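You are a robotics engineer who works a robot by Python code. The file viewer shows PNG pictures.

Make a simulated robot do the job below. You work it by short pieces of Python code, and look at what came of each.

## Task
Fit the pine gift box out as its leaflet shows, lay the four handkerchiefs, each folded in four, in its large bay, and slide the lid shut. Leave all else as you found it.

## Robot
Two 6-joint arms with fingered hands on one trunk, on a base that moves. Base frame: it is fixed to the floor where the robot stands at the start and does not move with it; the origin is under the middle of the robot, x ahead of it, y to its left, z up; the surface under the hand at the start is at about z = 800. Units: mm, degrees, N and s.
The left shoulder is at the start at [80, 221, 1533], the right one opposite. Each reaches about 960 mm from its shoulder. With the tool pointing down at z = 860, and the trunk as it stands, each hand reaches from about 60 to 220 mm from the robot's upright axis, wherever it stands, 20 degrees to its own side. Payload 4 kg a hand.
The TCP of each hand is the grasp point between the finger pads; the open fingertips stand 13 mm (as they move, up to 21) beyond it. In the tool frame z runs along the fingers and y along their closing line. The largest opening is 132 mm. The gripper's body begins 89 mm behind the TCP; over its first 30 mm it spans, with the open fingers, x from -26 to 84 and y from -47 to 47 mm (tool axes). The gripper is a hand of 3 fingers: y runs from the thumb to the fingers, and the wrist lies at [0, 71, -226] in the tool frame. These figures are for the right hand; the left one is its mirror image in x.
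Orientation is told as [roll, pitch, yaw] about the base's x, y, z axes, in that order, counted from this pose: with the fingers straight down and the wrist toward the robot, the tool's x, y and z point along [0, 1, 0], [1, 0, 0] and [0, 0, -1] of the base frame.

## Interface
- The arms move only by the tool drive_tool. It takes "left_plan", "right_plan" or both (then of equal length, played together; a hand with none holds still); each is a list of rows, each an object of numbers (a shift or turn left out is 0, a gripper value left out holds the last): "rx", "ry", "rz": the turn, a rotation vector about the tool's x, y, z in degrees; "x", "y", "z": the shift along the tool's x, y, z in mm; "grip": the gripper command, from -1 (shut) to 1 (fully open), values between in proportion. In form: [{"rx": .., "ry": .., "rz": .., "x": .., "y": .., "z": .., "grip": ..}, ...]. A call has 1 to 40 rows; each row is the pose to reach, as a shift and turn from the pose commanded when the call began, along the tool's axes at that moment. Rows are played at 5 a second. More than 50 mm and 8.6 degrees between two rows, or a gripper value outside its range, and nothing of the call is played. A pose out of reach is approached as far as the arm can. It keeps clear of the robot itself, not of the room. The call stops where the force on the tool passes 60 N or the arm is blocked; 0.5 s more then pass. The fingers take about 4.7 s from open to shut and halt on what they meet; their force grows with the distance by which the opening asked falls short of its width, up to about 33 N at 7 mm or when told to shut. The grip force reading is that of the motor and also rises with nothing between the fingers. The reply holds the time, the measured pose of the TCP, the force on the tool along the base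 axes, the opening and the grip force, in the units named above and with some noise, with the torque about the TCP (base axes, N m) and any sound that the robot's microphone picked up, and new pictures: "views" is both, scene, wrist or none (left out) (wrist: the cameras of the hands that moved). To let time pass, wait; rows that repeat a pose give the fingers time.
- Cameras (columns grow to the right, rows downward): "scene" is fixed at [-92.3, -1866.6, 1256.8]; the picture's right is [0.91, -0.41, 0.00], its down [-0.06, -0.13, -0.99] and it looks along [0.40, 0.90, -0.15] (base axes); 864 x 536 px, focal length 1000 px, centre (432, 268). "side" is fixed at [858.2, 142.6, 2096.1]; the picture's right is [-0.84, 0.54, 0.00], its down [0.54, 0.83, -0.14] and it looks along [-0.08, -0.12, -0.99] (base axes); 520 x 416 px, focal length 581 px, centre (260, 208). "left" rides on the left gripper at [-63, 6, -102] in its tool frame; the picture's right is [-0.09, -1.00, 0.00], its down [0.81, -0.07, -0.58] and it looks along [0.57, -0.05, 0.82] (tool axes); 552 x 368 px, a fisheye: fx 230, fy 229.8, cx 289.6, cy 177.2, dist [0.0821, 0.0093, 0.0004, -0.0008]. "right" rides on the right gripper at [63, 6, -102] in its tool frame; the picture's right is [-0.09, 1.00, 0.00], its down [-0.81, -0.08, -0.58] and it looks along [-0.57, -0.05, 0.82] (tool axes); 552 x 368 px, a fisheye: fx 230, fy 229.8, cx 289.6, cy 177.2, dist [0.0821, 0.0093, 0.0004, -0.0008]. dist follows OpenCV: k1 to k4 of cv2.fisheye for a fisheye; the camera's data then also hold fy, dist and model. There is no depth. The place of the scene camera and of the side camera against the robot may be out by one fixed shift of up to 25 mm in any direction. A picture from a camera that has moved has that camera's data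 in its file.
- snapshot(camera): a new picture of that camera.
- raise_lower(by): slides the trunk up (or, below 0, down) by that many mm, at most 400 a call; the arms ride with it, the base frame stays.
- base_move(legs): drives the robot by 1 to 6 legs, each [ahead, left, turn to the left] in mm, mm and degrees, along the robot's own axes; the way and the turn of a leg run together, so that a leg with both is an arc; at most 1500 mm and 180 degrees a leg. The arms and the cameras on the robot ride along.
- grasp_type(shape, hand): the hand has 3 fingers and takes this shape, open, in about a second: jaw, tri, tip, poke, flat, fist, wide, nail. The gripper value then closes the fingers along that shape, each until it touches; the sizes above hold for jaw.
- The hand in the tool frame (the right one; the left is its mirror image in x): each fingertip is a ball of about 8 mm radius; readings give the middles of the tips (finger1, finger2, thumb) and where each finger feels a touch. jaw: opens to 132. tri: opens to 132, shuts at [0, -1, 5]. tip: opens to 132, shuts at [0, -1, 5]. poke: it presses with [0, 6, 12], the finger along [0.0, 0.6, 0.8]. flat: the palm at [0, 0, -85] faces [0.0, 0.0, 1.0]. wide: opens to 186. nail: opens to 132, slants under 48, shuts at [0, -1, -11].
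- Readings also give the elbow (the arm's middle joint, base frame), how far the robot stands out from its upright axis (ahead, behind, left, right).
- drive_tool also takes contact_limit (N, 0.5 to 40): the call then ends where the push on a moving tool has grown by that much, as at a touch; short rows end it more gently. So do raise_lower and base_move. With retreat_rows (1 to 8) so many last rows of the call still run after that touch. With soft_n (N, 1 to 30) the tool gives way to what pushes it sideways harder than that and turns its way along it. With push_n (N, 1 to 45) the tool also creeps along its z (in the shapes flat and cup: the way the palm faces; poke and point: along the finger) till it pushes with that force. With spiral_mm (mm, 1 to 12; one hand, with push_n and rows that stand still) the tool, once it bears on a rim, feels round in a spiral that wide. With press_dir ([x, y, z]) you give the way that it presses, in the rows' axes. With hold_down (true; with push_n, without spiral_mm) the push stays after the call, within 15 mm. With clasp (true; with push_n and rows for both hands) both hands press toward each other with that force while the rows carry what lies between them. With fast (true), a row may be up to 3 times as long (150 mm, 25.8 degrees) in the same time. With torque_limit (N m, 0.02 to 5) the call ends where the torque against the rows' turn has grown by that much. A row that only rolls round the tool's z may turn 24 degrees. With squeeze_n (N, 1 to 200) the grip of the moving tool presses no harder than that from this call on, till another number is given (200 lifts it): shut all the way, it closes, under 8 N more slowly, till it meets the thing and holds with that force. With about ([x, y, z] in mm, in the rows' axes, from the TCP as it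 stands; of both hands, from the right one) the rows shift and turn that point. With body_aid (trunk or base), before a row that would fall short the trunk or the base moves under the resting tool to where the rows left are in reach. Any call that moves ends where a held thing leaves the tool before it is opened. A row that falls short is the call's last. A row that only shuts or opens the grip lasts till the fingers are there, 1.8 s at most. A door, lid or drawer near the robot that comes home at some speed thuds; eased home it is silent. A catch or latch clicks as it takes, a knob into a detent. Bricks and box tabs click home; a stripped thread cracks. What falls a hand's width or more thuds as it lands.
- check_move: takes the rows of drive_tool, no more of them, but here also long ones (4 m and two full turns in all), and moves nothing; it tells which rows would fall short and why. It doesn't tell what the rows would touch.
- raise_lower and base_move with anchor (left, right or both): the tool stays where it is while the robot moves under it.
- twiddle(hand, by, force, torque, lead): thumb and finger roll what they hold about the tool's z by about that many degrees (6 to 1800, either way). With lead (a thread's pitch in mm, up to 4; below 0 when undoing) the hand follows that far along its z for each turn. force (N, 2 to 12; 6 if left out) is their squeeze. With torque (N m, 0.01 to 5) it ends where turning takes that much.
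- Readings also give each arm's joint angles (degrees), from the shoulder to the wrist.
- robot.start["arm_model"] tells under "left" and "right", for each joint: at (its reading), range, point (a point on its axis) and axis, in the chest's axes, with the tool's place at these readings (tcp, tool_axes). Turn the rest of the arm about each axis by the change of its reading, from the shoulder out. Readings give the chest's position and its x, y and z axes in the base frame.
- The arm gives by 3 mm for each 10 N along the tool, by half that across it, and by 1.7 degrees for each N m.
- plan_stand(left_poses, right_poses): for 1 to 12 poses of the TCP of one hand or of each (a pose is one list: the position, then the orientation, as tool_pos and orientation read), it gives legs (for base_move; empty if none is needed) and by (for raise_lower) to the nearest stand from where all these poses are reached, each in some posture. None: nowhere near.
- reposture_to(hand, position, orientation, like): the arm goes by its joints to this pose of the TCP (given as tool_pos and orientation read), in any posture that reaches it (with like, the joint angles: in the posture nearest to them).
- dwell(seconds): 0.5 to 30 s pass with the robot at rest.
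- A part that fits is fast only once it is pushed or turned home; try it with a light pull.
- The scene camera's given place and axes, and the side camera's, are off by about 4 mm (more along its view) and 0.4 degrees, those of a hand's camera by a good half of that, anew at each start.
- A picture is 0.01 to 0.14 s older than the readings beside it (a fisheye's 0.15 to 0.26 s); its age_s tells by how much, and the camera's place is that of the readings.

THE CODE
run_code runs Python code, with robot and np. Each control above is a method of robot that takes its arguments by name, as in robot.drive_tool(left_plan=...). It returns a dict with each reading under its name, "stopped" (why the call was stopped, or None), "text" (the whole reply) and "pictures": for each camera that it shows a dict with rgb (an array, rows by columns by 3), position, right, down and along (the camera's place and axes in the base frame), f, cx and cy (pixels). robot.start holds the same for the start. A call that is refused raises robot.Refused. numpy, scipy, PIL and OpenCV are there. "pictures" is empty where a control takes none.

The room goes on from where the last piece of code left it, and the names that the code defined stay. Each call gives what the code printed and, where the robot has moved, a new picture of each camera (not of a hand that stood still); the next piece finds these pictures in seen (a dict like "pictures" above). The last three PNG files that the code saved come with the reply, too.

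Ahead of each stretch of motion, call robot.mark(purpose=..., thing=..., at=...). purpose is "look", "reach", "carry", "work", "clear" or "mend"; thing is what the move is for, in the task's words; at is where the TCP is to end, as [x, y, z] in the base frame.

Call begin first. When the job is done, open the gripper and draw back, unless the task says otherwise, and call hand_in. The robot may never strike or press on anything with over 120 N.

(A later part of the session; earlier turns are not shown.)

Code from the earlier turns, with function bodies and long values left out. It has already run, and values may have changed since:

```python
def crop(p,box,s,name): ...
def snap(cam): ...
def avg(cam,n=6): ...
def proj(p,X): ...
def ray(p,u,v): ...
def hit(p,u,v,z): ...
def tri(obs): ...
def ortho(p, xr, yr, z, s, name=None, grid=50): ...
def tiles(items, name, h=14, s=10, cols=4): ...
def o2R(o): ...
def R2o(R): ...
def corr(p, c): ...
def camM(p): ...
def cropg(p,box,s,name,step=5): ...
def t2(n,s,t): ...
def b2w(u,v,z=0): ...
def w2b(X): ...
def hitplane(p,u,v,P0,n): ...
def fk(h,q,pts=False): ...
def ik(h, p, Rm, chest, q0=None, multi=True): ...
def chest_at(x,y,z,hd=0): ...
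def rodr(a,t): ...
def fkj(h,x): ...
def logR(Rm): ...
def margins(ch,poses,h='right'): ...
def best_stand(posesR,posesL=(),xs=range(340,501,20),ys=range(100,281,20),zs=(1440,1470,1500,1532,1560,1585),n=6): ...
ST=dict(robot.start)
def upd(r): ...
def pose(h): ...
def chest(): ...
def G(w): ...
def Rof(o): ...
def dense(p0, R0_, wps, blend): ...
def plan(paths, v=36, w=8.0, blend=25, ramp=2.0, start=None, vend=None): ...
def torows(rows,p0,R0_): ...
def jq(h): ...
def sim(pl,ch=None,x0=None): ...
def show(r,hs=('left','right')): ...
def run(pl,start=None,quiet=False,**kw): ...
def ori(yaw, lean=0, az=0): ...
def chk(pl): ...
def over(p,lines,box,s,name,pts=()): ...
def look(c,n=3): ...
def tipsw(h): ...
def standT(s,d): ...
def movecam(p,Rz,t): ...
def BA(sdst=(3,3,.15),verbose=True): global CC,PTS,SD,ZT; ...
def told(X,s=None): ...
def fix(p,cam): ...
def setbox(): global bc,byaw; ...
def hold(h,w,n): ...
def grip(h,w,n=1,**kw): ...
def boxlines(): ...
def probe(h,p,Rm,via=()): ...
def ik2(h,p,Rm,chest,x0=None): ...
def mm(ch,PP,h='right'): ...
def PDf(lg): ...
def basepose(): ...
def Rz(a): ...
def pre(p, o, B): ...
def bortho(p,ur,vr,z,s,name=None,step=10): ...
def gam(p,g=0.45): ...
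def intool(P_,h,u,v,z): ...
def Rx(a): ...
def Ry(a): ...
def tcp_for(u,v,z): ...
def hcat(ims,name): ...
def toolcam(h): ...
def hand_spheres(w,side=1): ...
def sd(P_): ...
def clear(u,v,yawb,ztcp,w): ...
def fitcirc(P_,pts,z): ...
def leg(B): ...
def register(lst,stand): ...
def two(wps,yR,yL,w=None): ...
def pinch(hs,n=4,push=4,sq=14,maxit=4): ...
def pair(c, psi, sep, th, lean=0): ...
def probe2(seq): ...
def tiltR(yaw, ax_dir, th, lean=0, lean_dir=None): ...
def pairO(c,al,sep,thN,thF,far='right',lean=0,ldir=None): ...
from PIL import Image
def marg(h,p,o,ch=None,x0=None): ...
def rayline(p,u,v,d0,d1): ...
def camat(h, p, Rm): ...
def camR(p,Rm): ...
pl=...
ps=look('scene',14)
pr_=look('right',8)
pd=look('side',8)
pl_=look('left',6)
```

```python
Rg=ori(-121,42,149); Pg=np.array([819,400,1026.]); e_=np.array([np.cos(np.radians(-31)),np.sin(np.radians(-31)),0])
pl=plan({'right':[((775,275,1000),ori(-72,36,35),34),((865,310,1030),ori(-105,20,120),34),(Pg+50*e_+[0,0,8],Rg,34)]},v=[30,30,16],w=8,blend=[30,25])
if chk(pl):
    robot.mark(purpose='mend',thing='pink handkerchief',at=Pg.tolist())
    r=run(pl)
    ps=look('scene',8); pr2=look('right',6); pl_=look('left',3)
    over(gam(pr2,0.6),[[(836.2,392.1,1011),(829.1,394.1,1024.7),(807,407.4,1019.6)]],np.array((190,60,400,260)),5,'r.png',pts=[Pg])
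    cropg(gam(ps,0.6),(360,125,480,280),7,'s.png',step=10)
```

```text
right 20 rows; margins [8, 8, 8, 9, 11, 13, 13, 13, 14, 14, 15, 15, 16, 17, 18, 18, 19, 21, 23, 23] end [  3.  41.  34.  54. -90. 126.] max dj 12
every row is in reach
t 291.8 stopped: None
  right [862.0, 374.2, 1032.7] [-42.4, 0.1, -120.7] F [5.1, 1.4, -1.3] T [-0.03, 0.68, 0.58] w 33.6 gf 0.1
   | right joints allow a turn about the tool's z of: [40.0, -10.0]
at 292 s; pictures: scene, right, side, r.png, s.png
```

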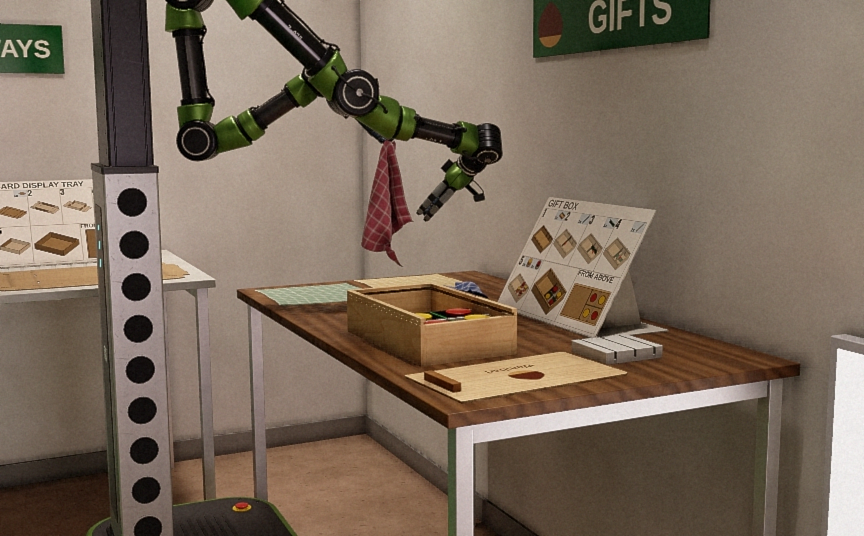

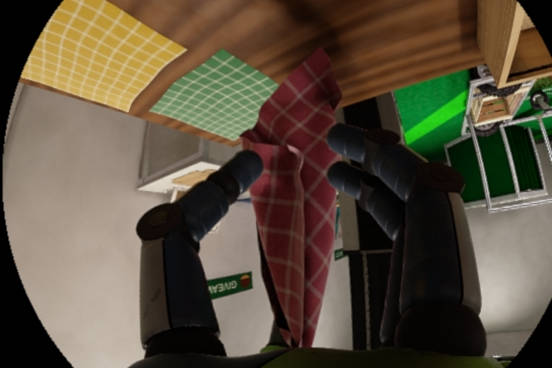

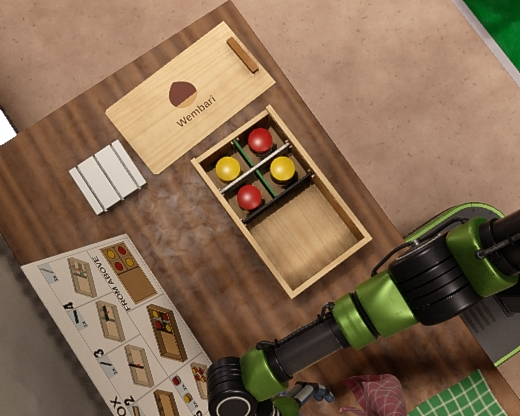

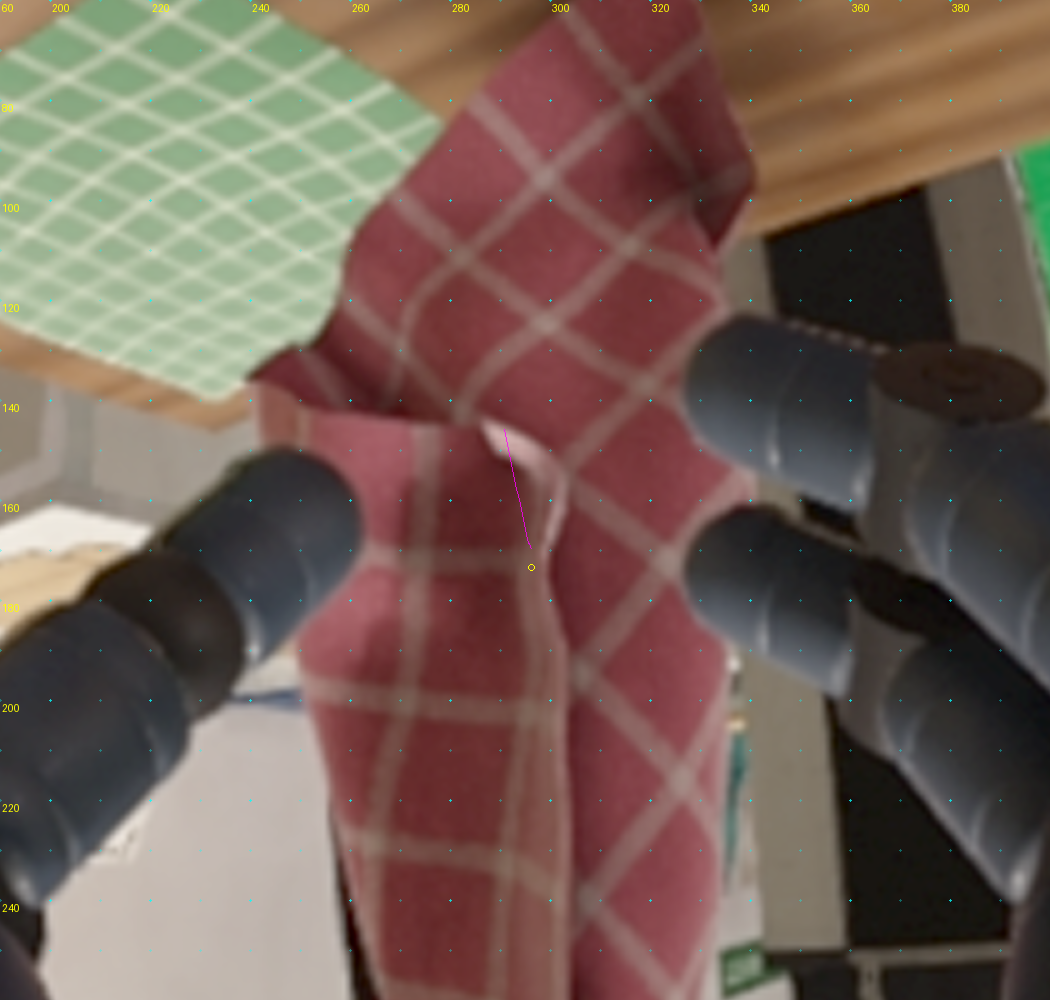

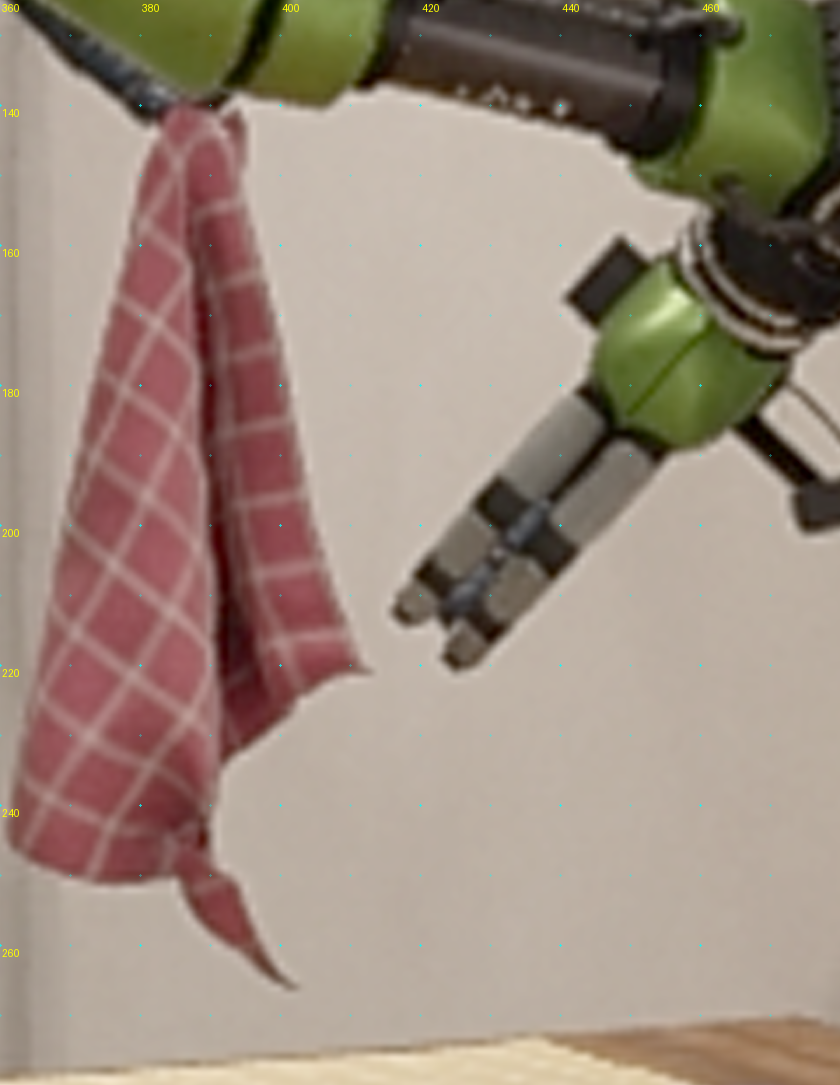

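```python
pl=plan({'right':[((821,399,1029),Rg,30)]},v=12)
r=run(pl)
r=upd(robot.drive_tool(right_plan=[{'grip':-1}]*2,squeeze_n=14)); show(r,['right']); print(ST['right_fingertips'])
ps=look('scene',6); pr2=look('right',4)
cropg(gam(pr2,0.6),(190,60,400,260),5,'r.png',step=10)
cropg(gam(ps,0.6),(360,125,480,280),7,'s.png',step=10)
```

```text
t 293.5 stopped: None
  right [821.6, 399.5, 1029.1] [-41.8, 0.2, -121.3] F [6.2, 0.9, -1.0] T [0.0, 0.79, 0.62] w 30.7 gf 0.1
   | right joints allow a turn about the tool's z of: [30.0, -40.0]
t 295.3 stopped: None
  right [821.6, 399.6, 1029.2] [-41.8, 0.2, -121.3] F [6.0, 0.6, -1.1] T [0.06, 0.77, 0.58] w 0.0 gf 13.8
   | left_mean force: [1.63, -1.76, -2.88]
   | right_mean force: [6.15, 0.75, -0.99]
   | right joints allow a turn about the tool's z of: [30.0, -40.0]
[[11.6, 3.9, 5.1], [-11.8, 3.4, 5.0], [-0.5, -6.3, 4.5]]
at 297 s; pictures: scene, right, side, r.png, s.png
```

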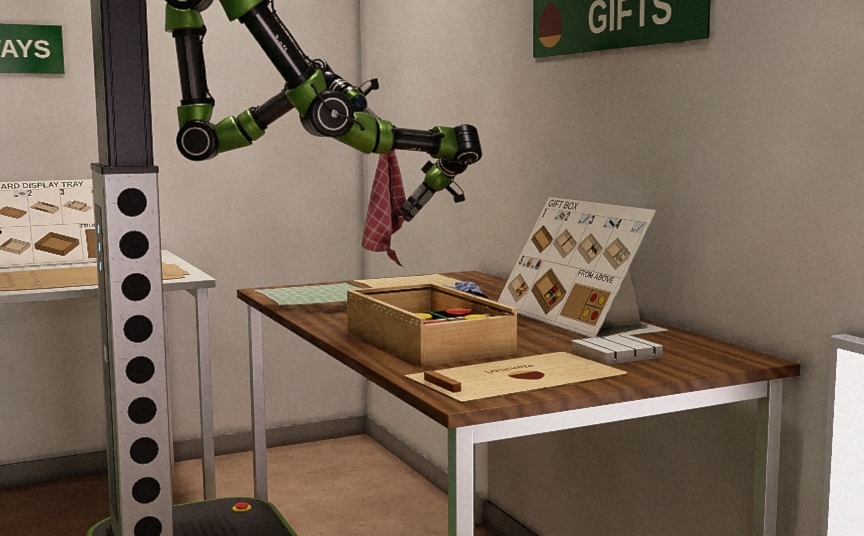

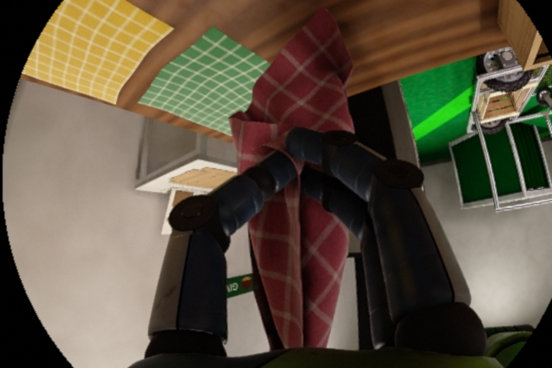

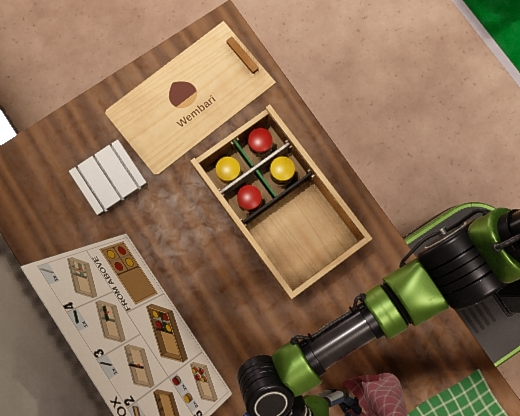

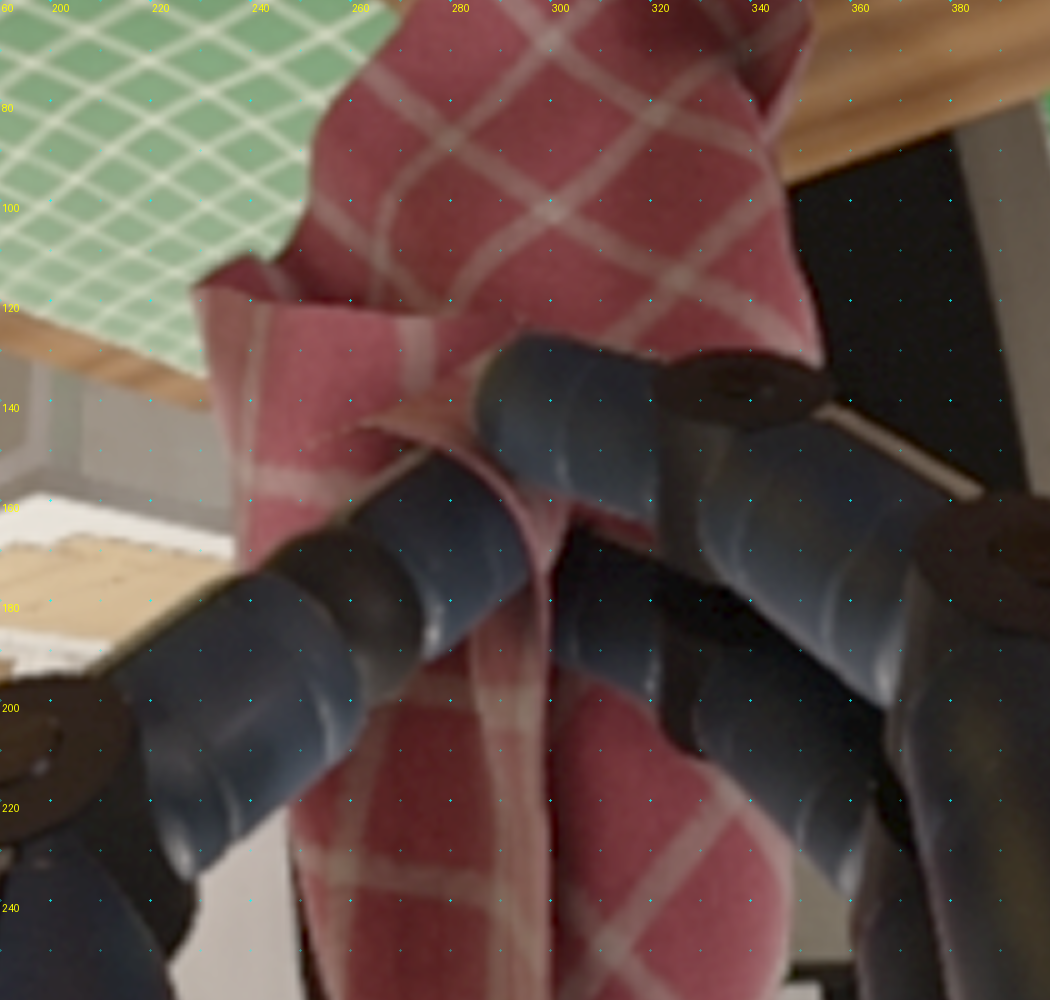

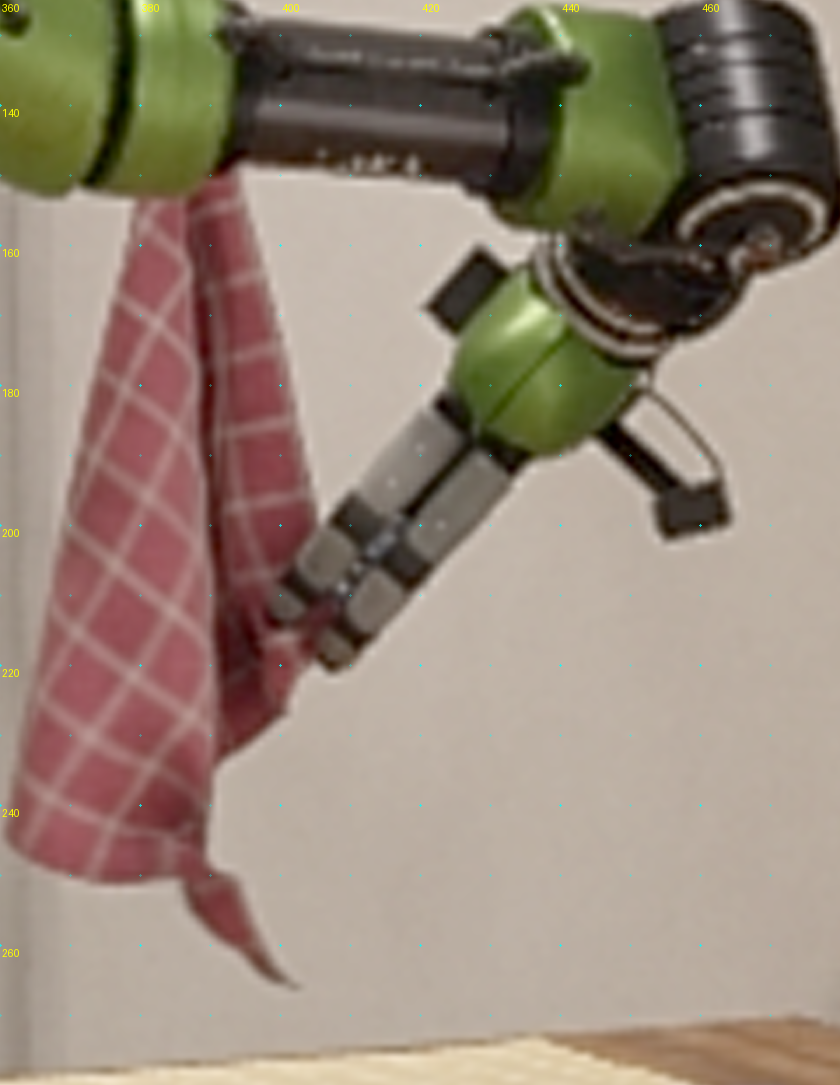

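```python
pL,RL=pose('left'); pR,RR=pose('right'); print(np.linalg.norm(pL-pR))
def hem(mid,el,az,d):
    u=np.array([np.cos(np.radians(el))*np.cos(np.radians(az)),np.cos(np.radians(el))*np.sin(np.radians(az)),-np.sin(np.radians(el))]); mid=np.array(mid,float)
    return mid-u*d/2,mid+u*d/2
W=[hem((775,395,1115),50,-72,190),hem((710,370,1100),22,-85,191),hem((630,353,1085),0,-90,193)]
OL=[ori(82,32,-20),ori(84,15,-10),ori(86,6,170)]
OR=[ori(-132,28,145),ori(-144,14,150),ori(-152,8,190)]
pl=plan({'left':[(w_[0],o,None) for w_,o in zip(W,OL)],'right':[(w_[1],o,None) for w_,o in zip(W,OR)]},v=20,w=5,blend=[20,20])
print([round(np.linalg.norm(a[0]-b[0])) for a,b in zip(pl['left'],pl['right'])])
if chk(pl):
    robot.mark(purpose='mend',thing='pink handkerchief',at=W[-1][1].tolist())
    r=run(pl)
    ps=look('scene',8); pl_=look('left',3); pr_=look('right',3); pd=look('side',4)
    cropg(gam(ps,0.6),(280,160,420,320),7,'s.png',step=10)
    Image.fromarray(np.hstack([gam(pl_,0.7)['rgb'],gam(pr_,0.7)['rgb']]).astype('uint8')).resize((1656,552),Image.LANCZOS).save('w.png')
```

```text
192.02523271695316
[191, 187, 186, 187, 187, 185, 184, 186, 189, 189, 188, 189, 190, 192, 193]
left 15 rows; margins [19, 19, 18, 18, 18, 19, 19, 20, 21, 22, 21, 20, 19, 18, 18] end [-33.  -2. 116.  37. -95. 130.] max dj 4
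right 15 rows; margins [21, 20, 20, 20, 21, 21, 21, 21, 22, 22, 18, 15, 11, 9, 8] end [  9. -20. 133.  20. -87. 148.] max dj 9
every row is in reach
t 300.3 stopped: None
  left [630.3, 449.5, 1085.4] [5.7, -0.8, 86.0] F [-0.1, 0.6, 0.9] T [-0.08, -0.03, 0.02] w 0.0 gf 8.6
  right [630.3, 255.6, 1086.3] [-2.3, -8.0, -151.7] F [1.5, 0.3, -0.5] T [-0.02, 0.25, 0.03] w 0.0 gf 14.2
   | left joints allow a turn about the tool's z of: [30.0, -40.0]
   | right joints allow a turn about the tool's z of: [20.0, -40.0]
at 307 s; pictures: scene, right, left, side, s.png, w.png
```

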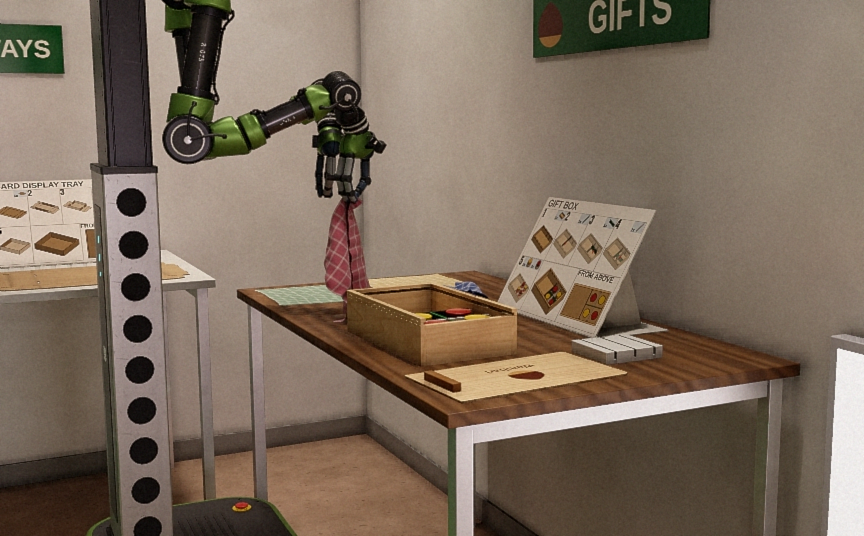

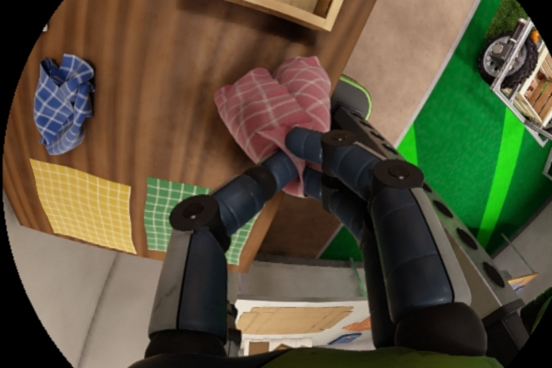

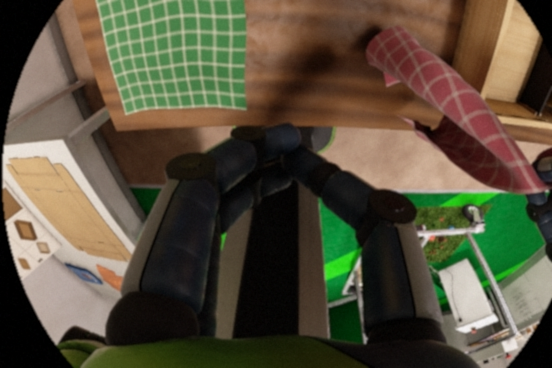

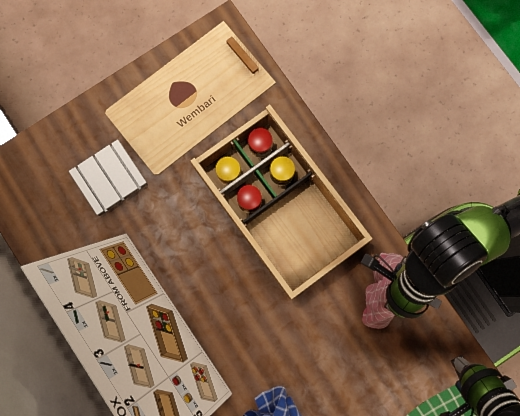

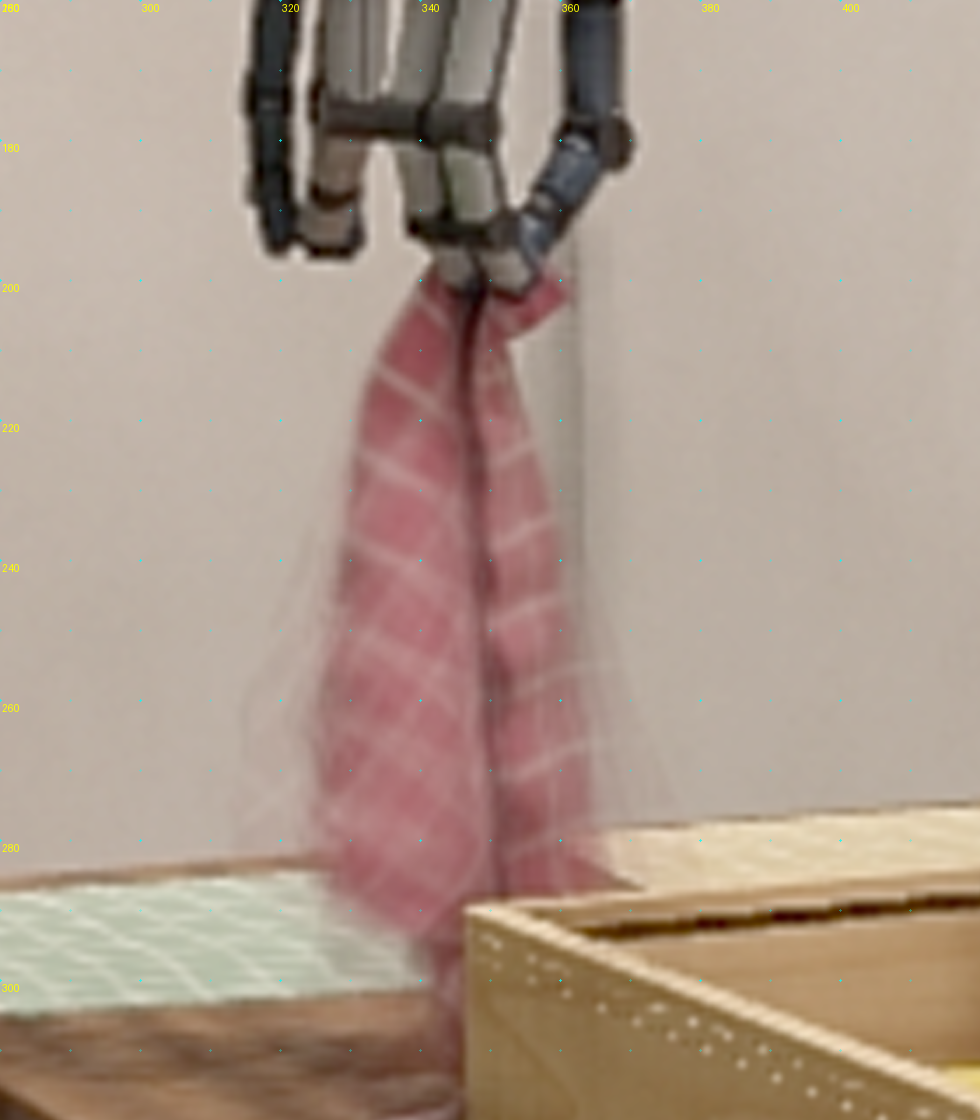

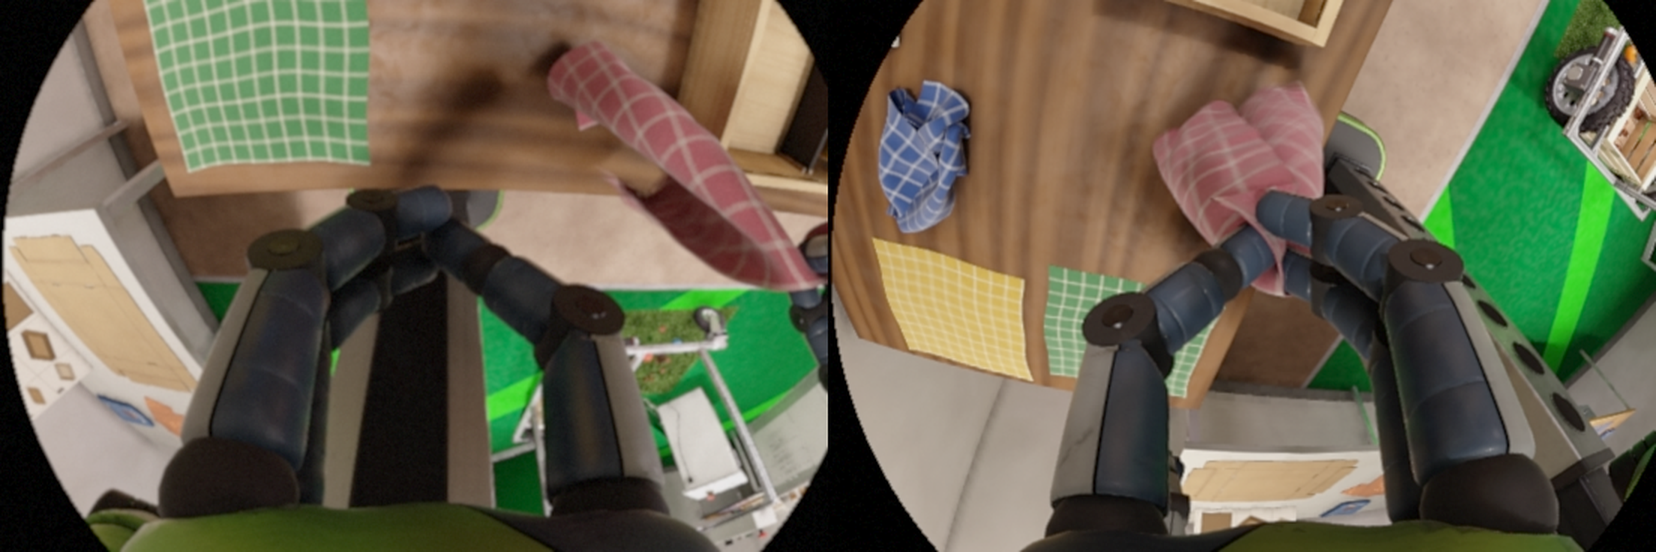

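```python
ps=look('scene',8); pl_=look('left',6); pr_=look('right',6); pd=look('side',6)
cropg(gam(ps,0.6),(305,190,395,330),8,'s.png',step=10)
cropg(gam(pl_,0.6),(350,10,552,210),5.5,'l.png',step=10)
cropg(gam(pd,0.6),(350,260,420,340),12,'d.png',step=10)
for P in [(740,400,1210),(700,360,1210),(740,360,1200)]:
    print(P,[[marg('right',P,ori(yaw,ln,az)) for ln,az in ((0,0),(15,0),(30,0),(20,-60),(20,60))] for yaw in (-130,-140,-150,-160)])
```

```text
(740, 400, 1210) [[12, 8, 4, 13, 11], [7, 7, 4, 12, 10], [-1, 1, 1, 3, 2], [-10, -10, -14, -6, -9]]
(700, 360, 1210) [[7, 1, -2, 5, 5], [6, 0, -2, 5, 4], [2, 0, -2, 5, 2], [-6, -6, -10, -4, -3]]
(740, 360, 1200) [[12, 8, 4, 12, 12], [12, 7, 4, 11, 11], [4, 6, 4, 7, 8], [-5, -4, -5, -2, -3]]
at 310 s; pictures: s.png, l.png, d.png
```

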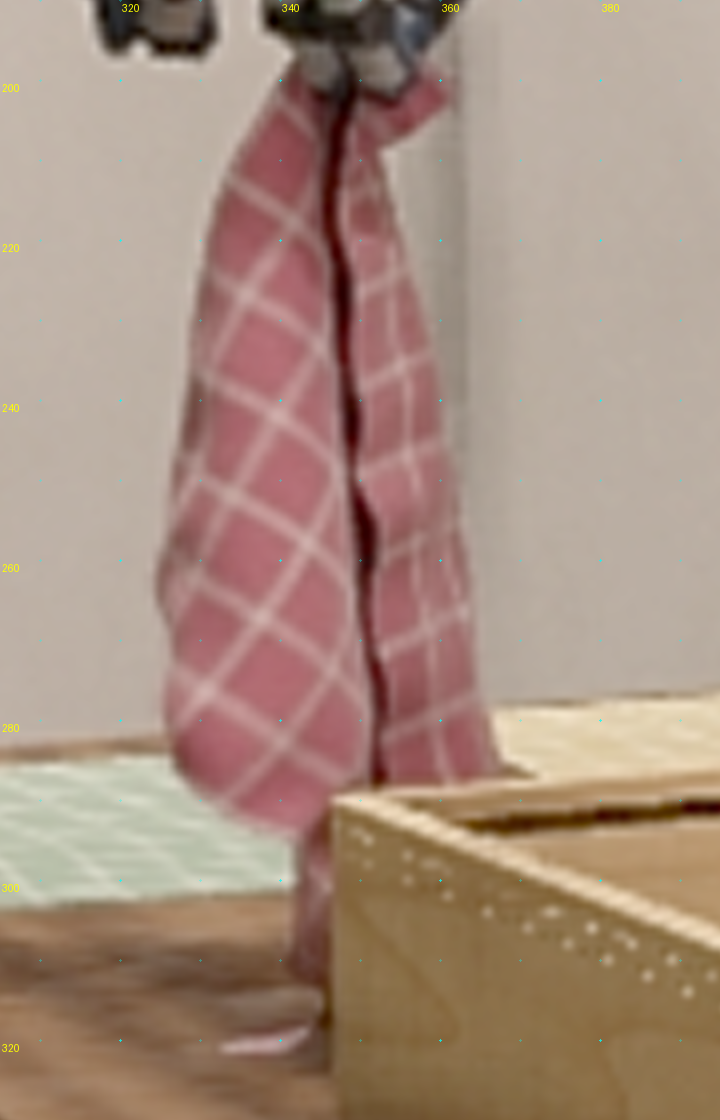

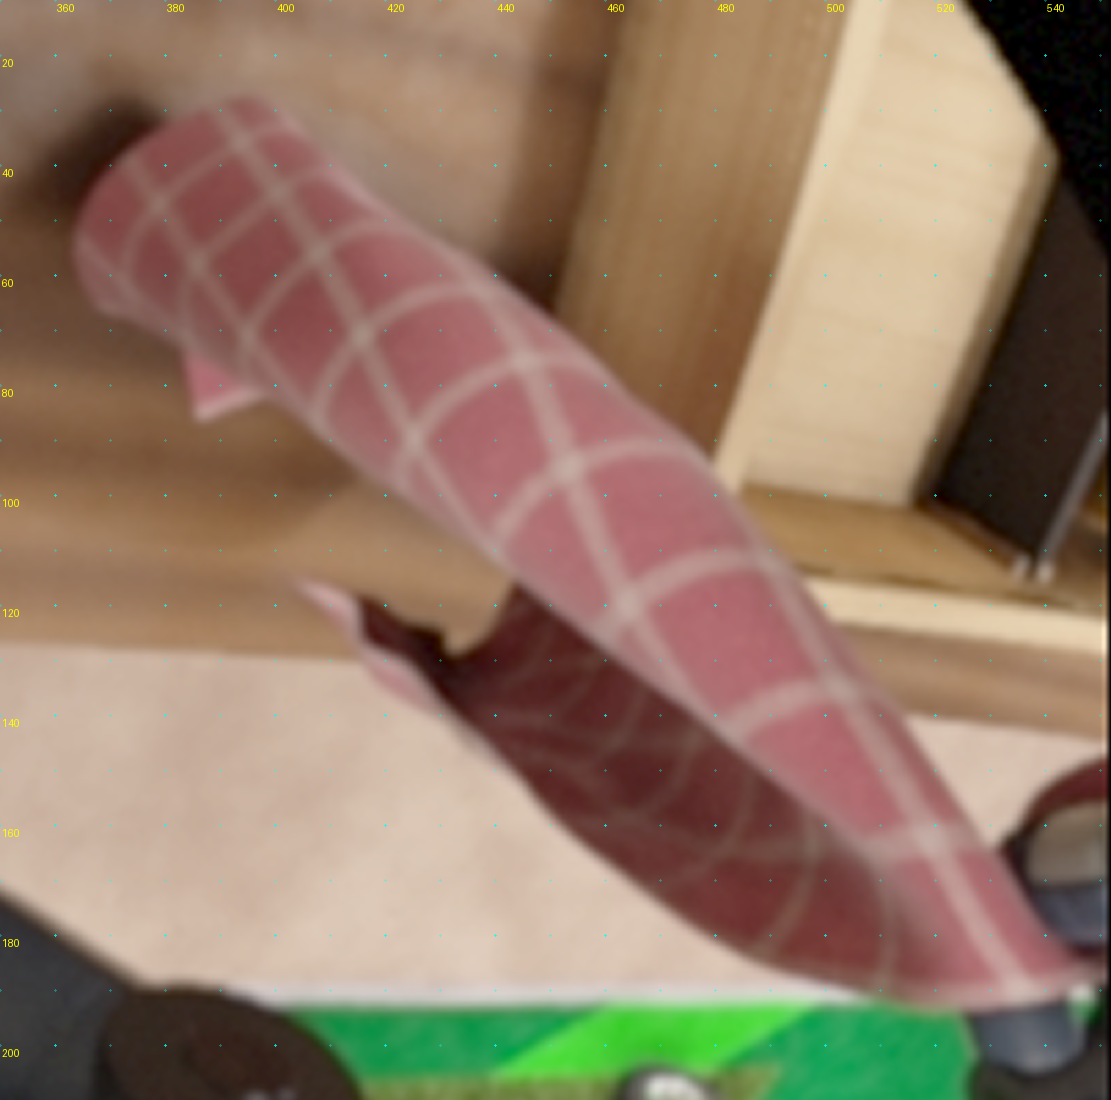

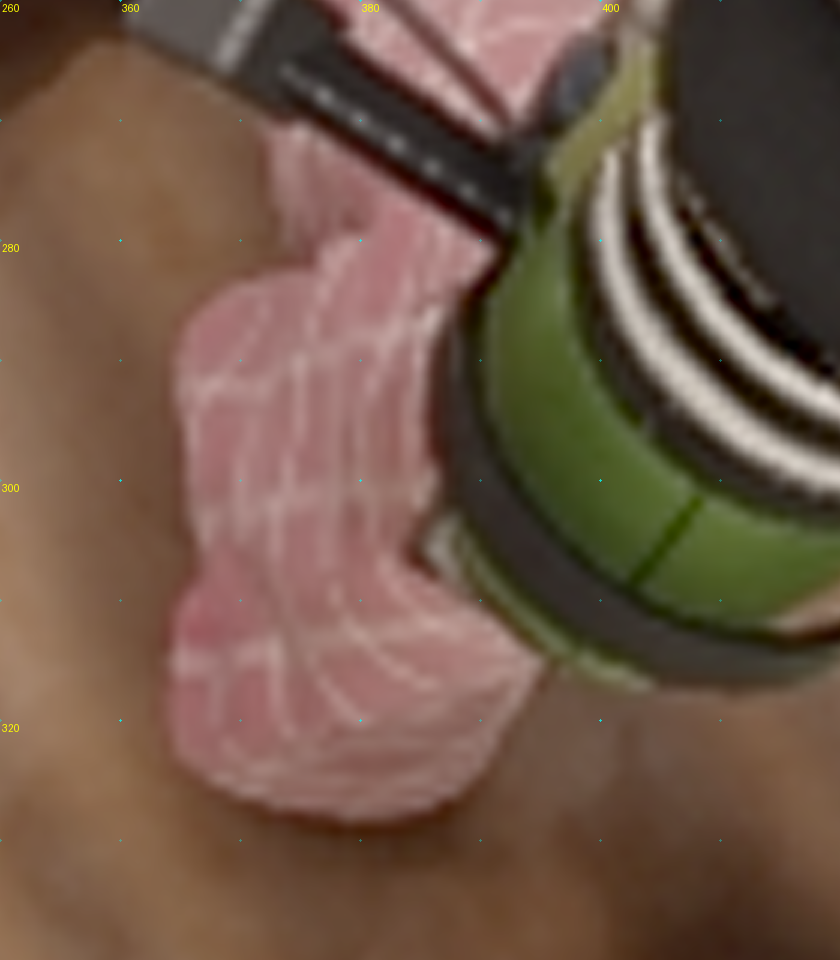

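```python
pl=plan({'right':[((690,310,1160),ori(-143,4,-90),None),((745,360,1200),ori(-136,10,-60),None)],
         'left':[((660,520,1040),ori(58,32,-35),34),((675,545,990),ori(28,68,-52),34)]},v=22,w=7,blend=[25])
if chk(pl):
    robot.mark(purpose='mend',thing='pink handkerchief',at=[675,545,990])
    r=run(pl)
    robot.dwell(1.0)
    ps=look('scene',6); pl_=look('left',4); pd=look('side',4)
    cropg(gam(ps,0.6),(325,140,415,295),7,'s.png',step=10)
    cropg(gam(pl_,0.6),(220,0,460,190),5.5,'l.png',step=10)
```

```text
right 16 rows; margins [9, 10, 11, 10, 10, 9, 9, 9, 9, 9, 10, 10, 11, 12, 13, 13] end [-14.   2. 132.  11. -97. 152.] max dj 2
left 16 rows; margins [18, 20, 22, 21, 18, 15, 13, 11, 9, 8, 8, 8, 8, 9, 10, 10] end [ 10. -17.  91.  63. -98. -13.] max dj 11
every row is in reach
t 313.9 stopped: None
  right [745.0, 360.7, 1200.5] [9.8, -2.2, -136.2] F [-1.4, -0.2, -0.4] T [-0.01, -0.22, -0.01] w 0.0 gf 14.2
  left [673.9, 545.8, 989.4] [-67.6, -9.1, 34.1] F [1.8, -2.1, -4.2] T [-0.38, -0.12, -0.08] w 34.6 gf 0.1
   | left joints allow a turn about the tool's z of: [150.0, -160.0]
   | right joints allow a turn about the tool's z of: [20.0, -30.0]
Traceback (most recent call last):
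  File "code124", line 6, in <module>
    robot.dwell(1.0)
    ~~~~~~~~~~~^^^^^
TypeError: Robot.__getattr__.<locals>.call() takes 0 positional arguments but 1 was given
at 314 s; pictures: scene, right, left, side
```

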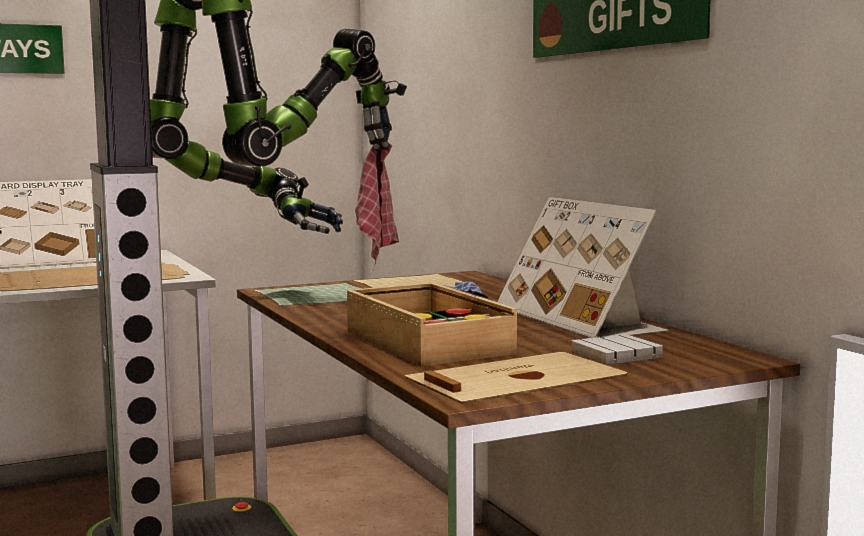

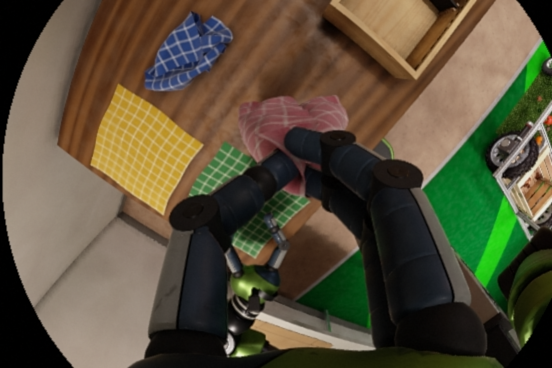

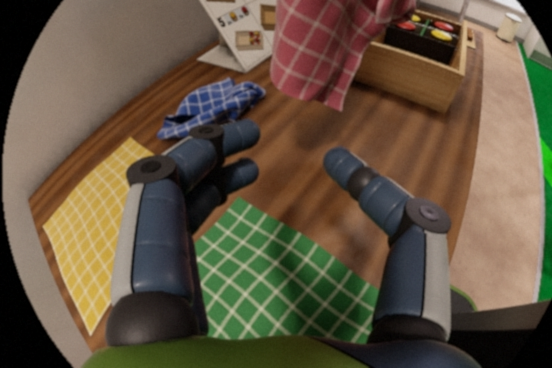

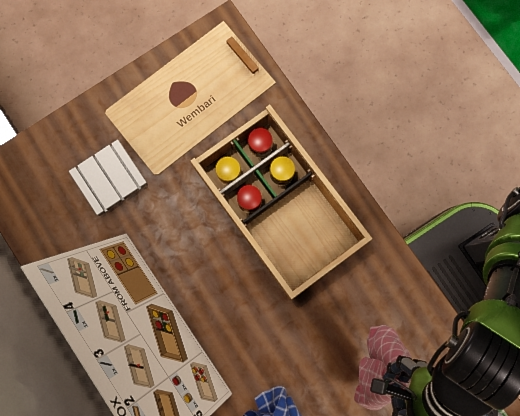

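```python
ps=look('scene',10); pl_=look('left',8); pd=look('side',6)
cropg(gam(ps,0.6),(340,140,415,275),8.5,'s.png',step=5)
cropg(gam(pl_,0.6),(255,0,445,130),8,'l.png',step=10)
cropg(gam(pd,0.6),(345,315,425,416),10,'d.png',step=10)
```

```text
at 317 s; pictures: s.png, l.png, d.png
```

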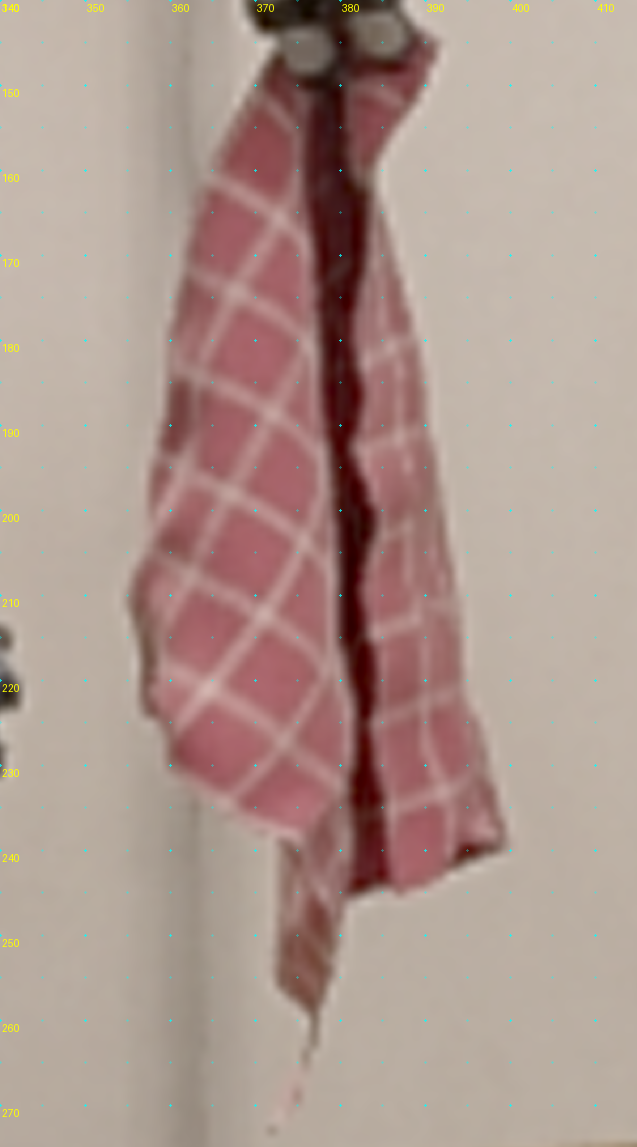

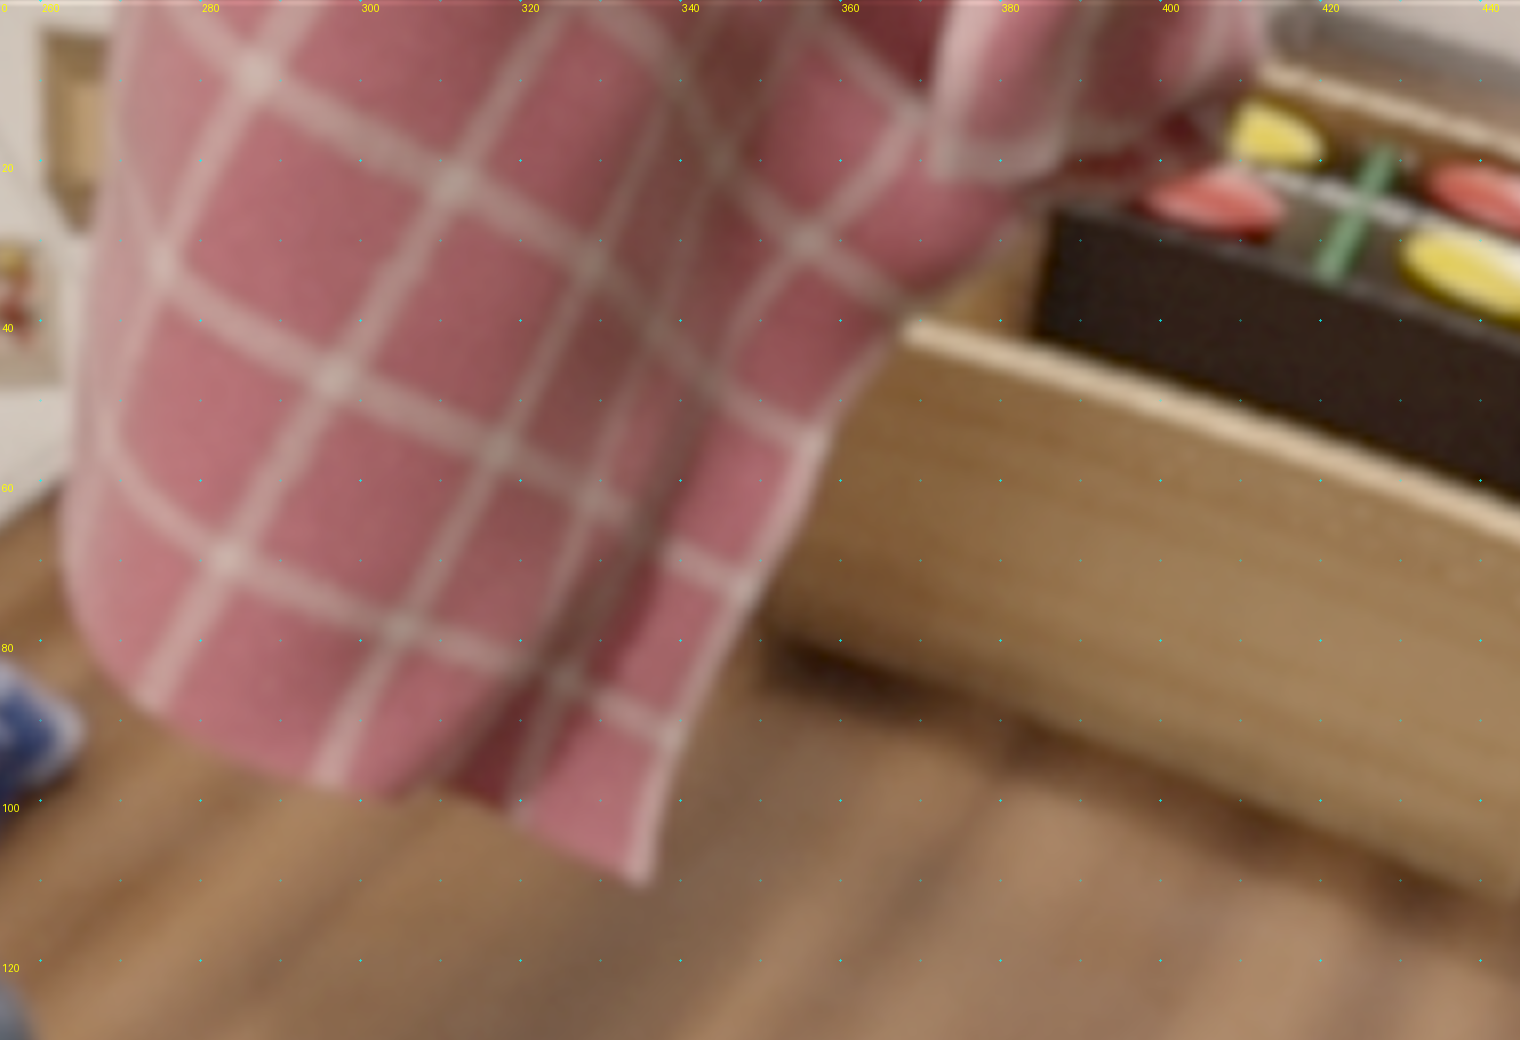

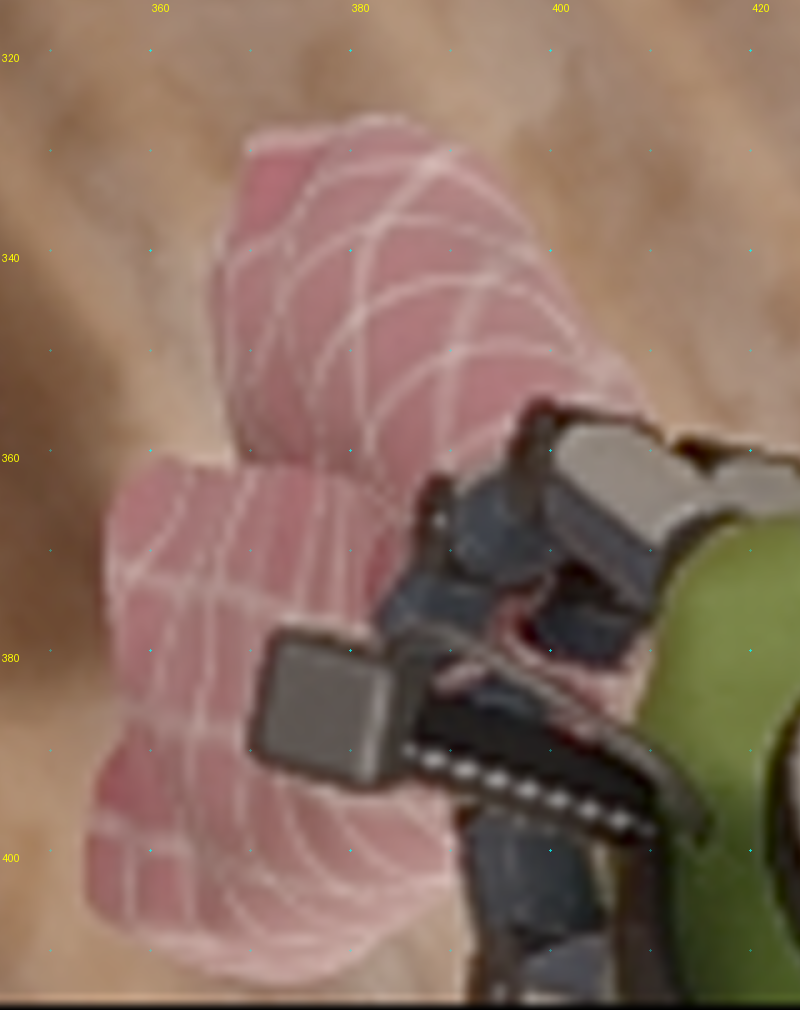

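```python
pr_=look('right',6)
for a,b in [((357,223.5),(371,22)),((372,273),(335,110)),((357.5,224),(388,20)),((360,229),(400,14))]:
    X,e=tri([(ps,*a),(pl_,*b)]); print(X.round(1),e,proj(pd,X).round(1),proj(pr_,X).round(1))
def epi(p,u,v,q,ds):
    w=ray(p,u,v); w=w/np.linalg.norm(w); o=np.asarray(p['position'])
    for d in ds: X=o+w*d; print(d,X.round(),proj(q,X).round(1),proj(pr_,X).round(1))
epi(pl_,371,22,ps,range(200,320,15))
cropg(gam(pr_,0.6),(225,80,365,215),8,'r.png',step=10)
cropg(gam(ps,0.6),(348,195,385,245),20,'s.png',step=5)
```

```text
[ 693.8  396.7 1010.4] [array([ 0.1, -0.1]), array([0.2, 0.4])] [406.2 367.4] [300.8 152.5]
[726.  388.8 887.8] [array([-0.4,  0.3]), array([-0.6, -0.9])] [375.9 365.5] [285.6 117.3]
[ 686.1  374.9 1010.1] [array([-0.4,  0.5]), array([-0.6, -1.5])] [402.7 354.7] [315.2 143.9]
[ 682.   340.  1004.8] [array([ 0.6, -0.8]), array([0.8, 2.1])] [392.9 336.9] [333.5 125.6]
200 [ 686.  420. 1019.] [350.7 218.9] [294.8 170.4]
215 [ 691.  407. 1014.] [354.4 221.4] [298.2 160.1]
230 [ 695.  393. 1009.] [358.1 223.9] [301.6 149.8]
245 [ 700.  380. 1004.] [361.8 226.4] [305.  139.6]
260 [704. 366. 999.] [365.6 228.9] [308.4 129.4]
275 [709. 353. 995.] [369.4 231.4] [311.7 119.3]
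290 [713. 340. 990.] [373.2 234. ] [315.1 109.3]
305 [718. 326. 985.] [377.  236.6] [318.3  99.4]
at 317 s; pictures: r.png, s.png
```

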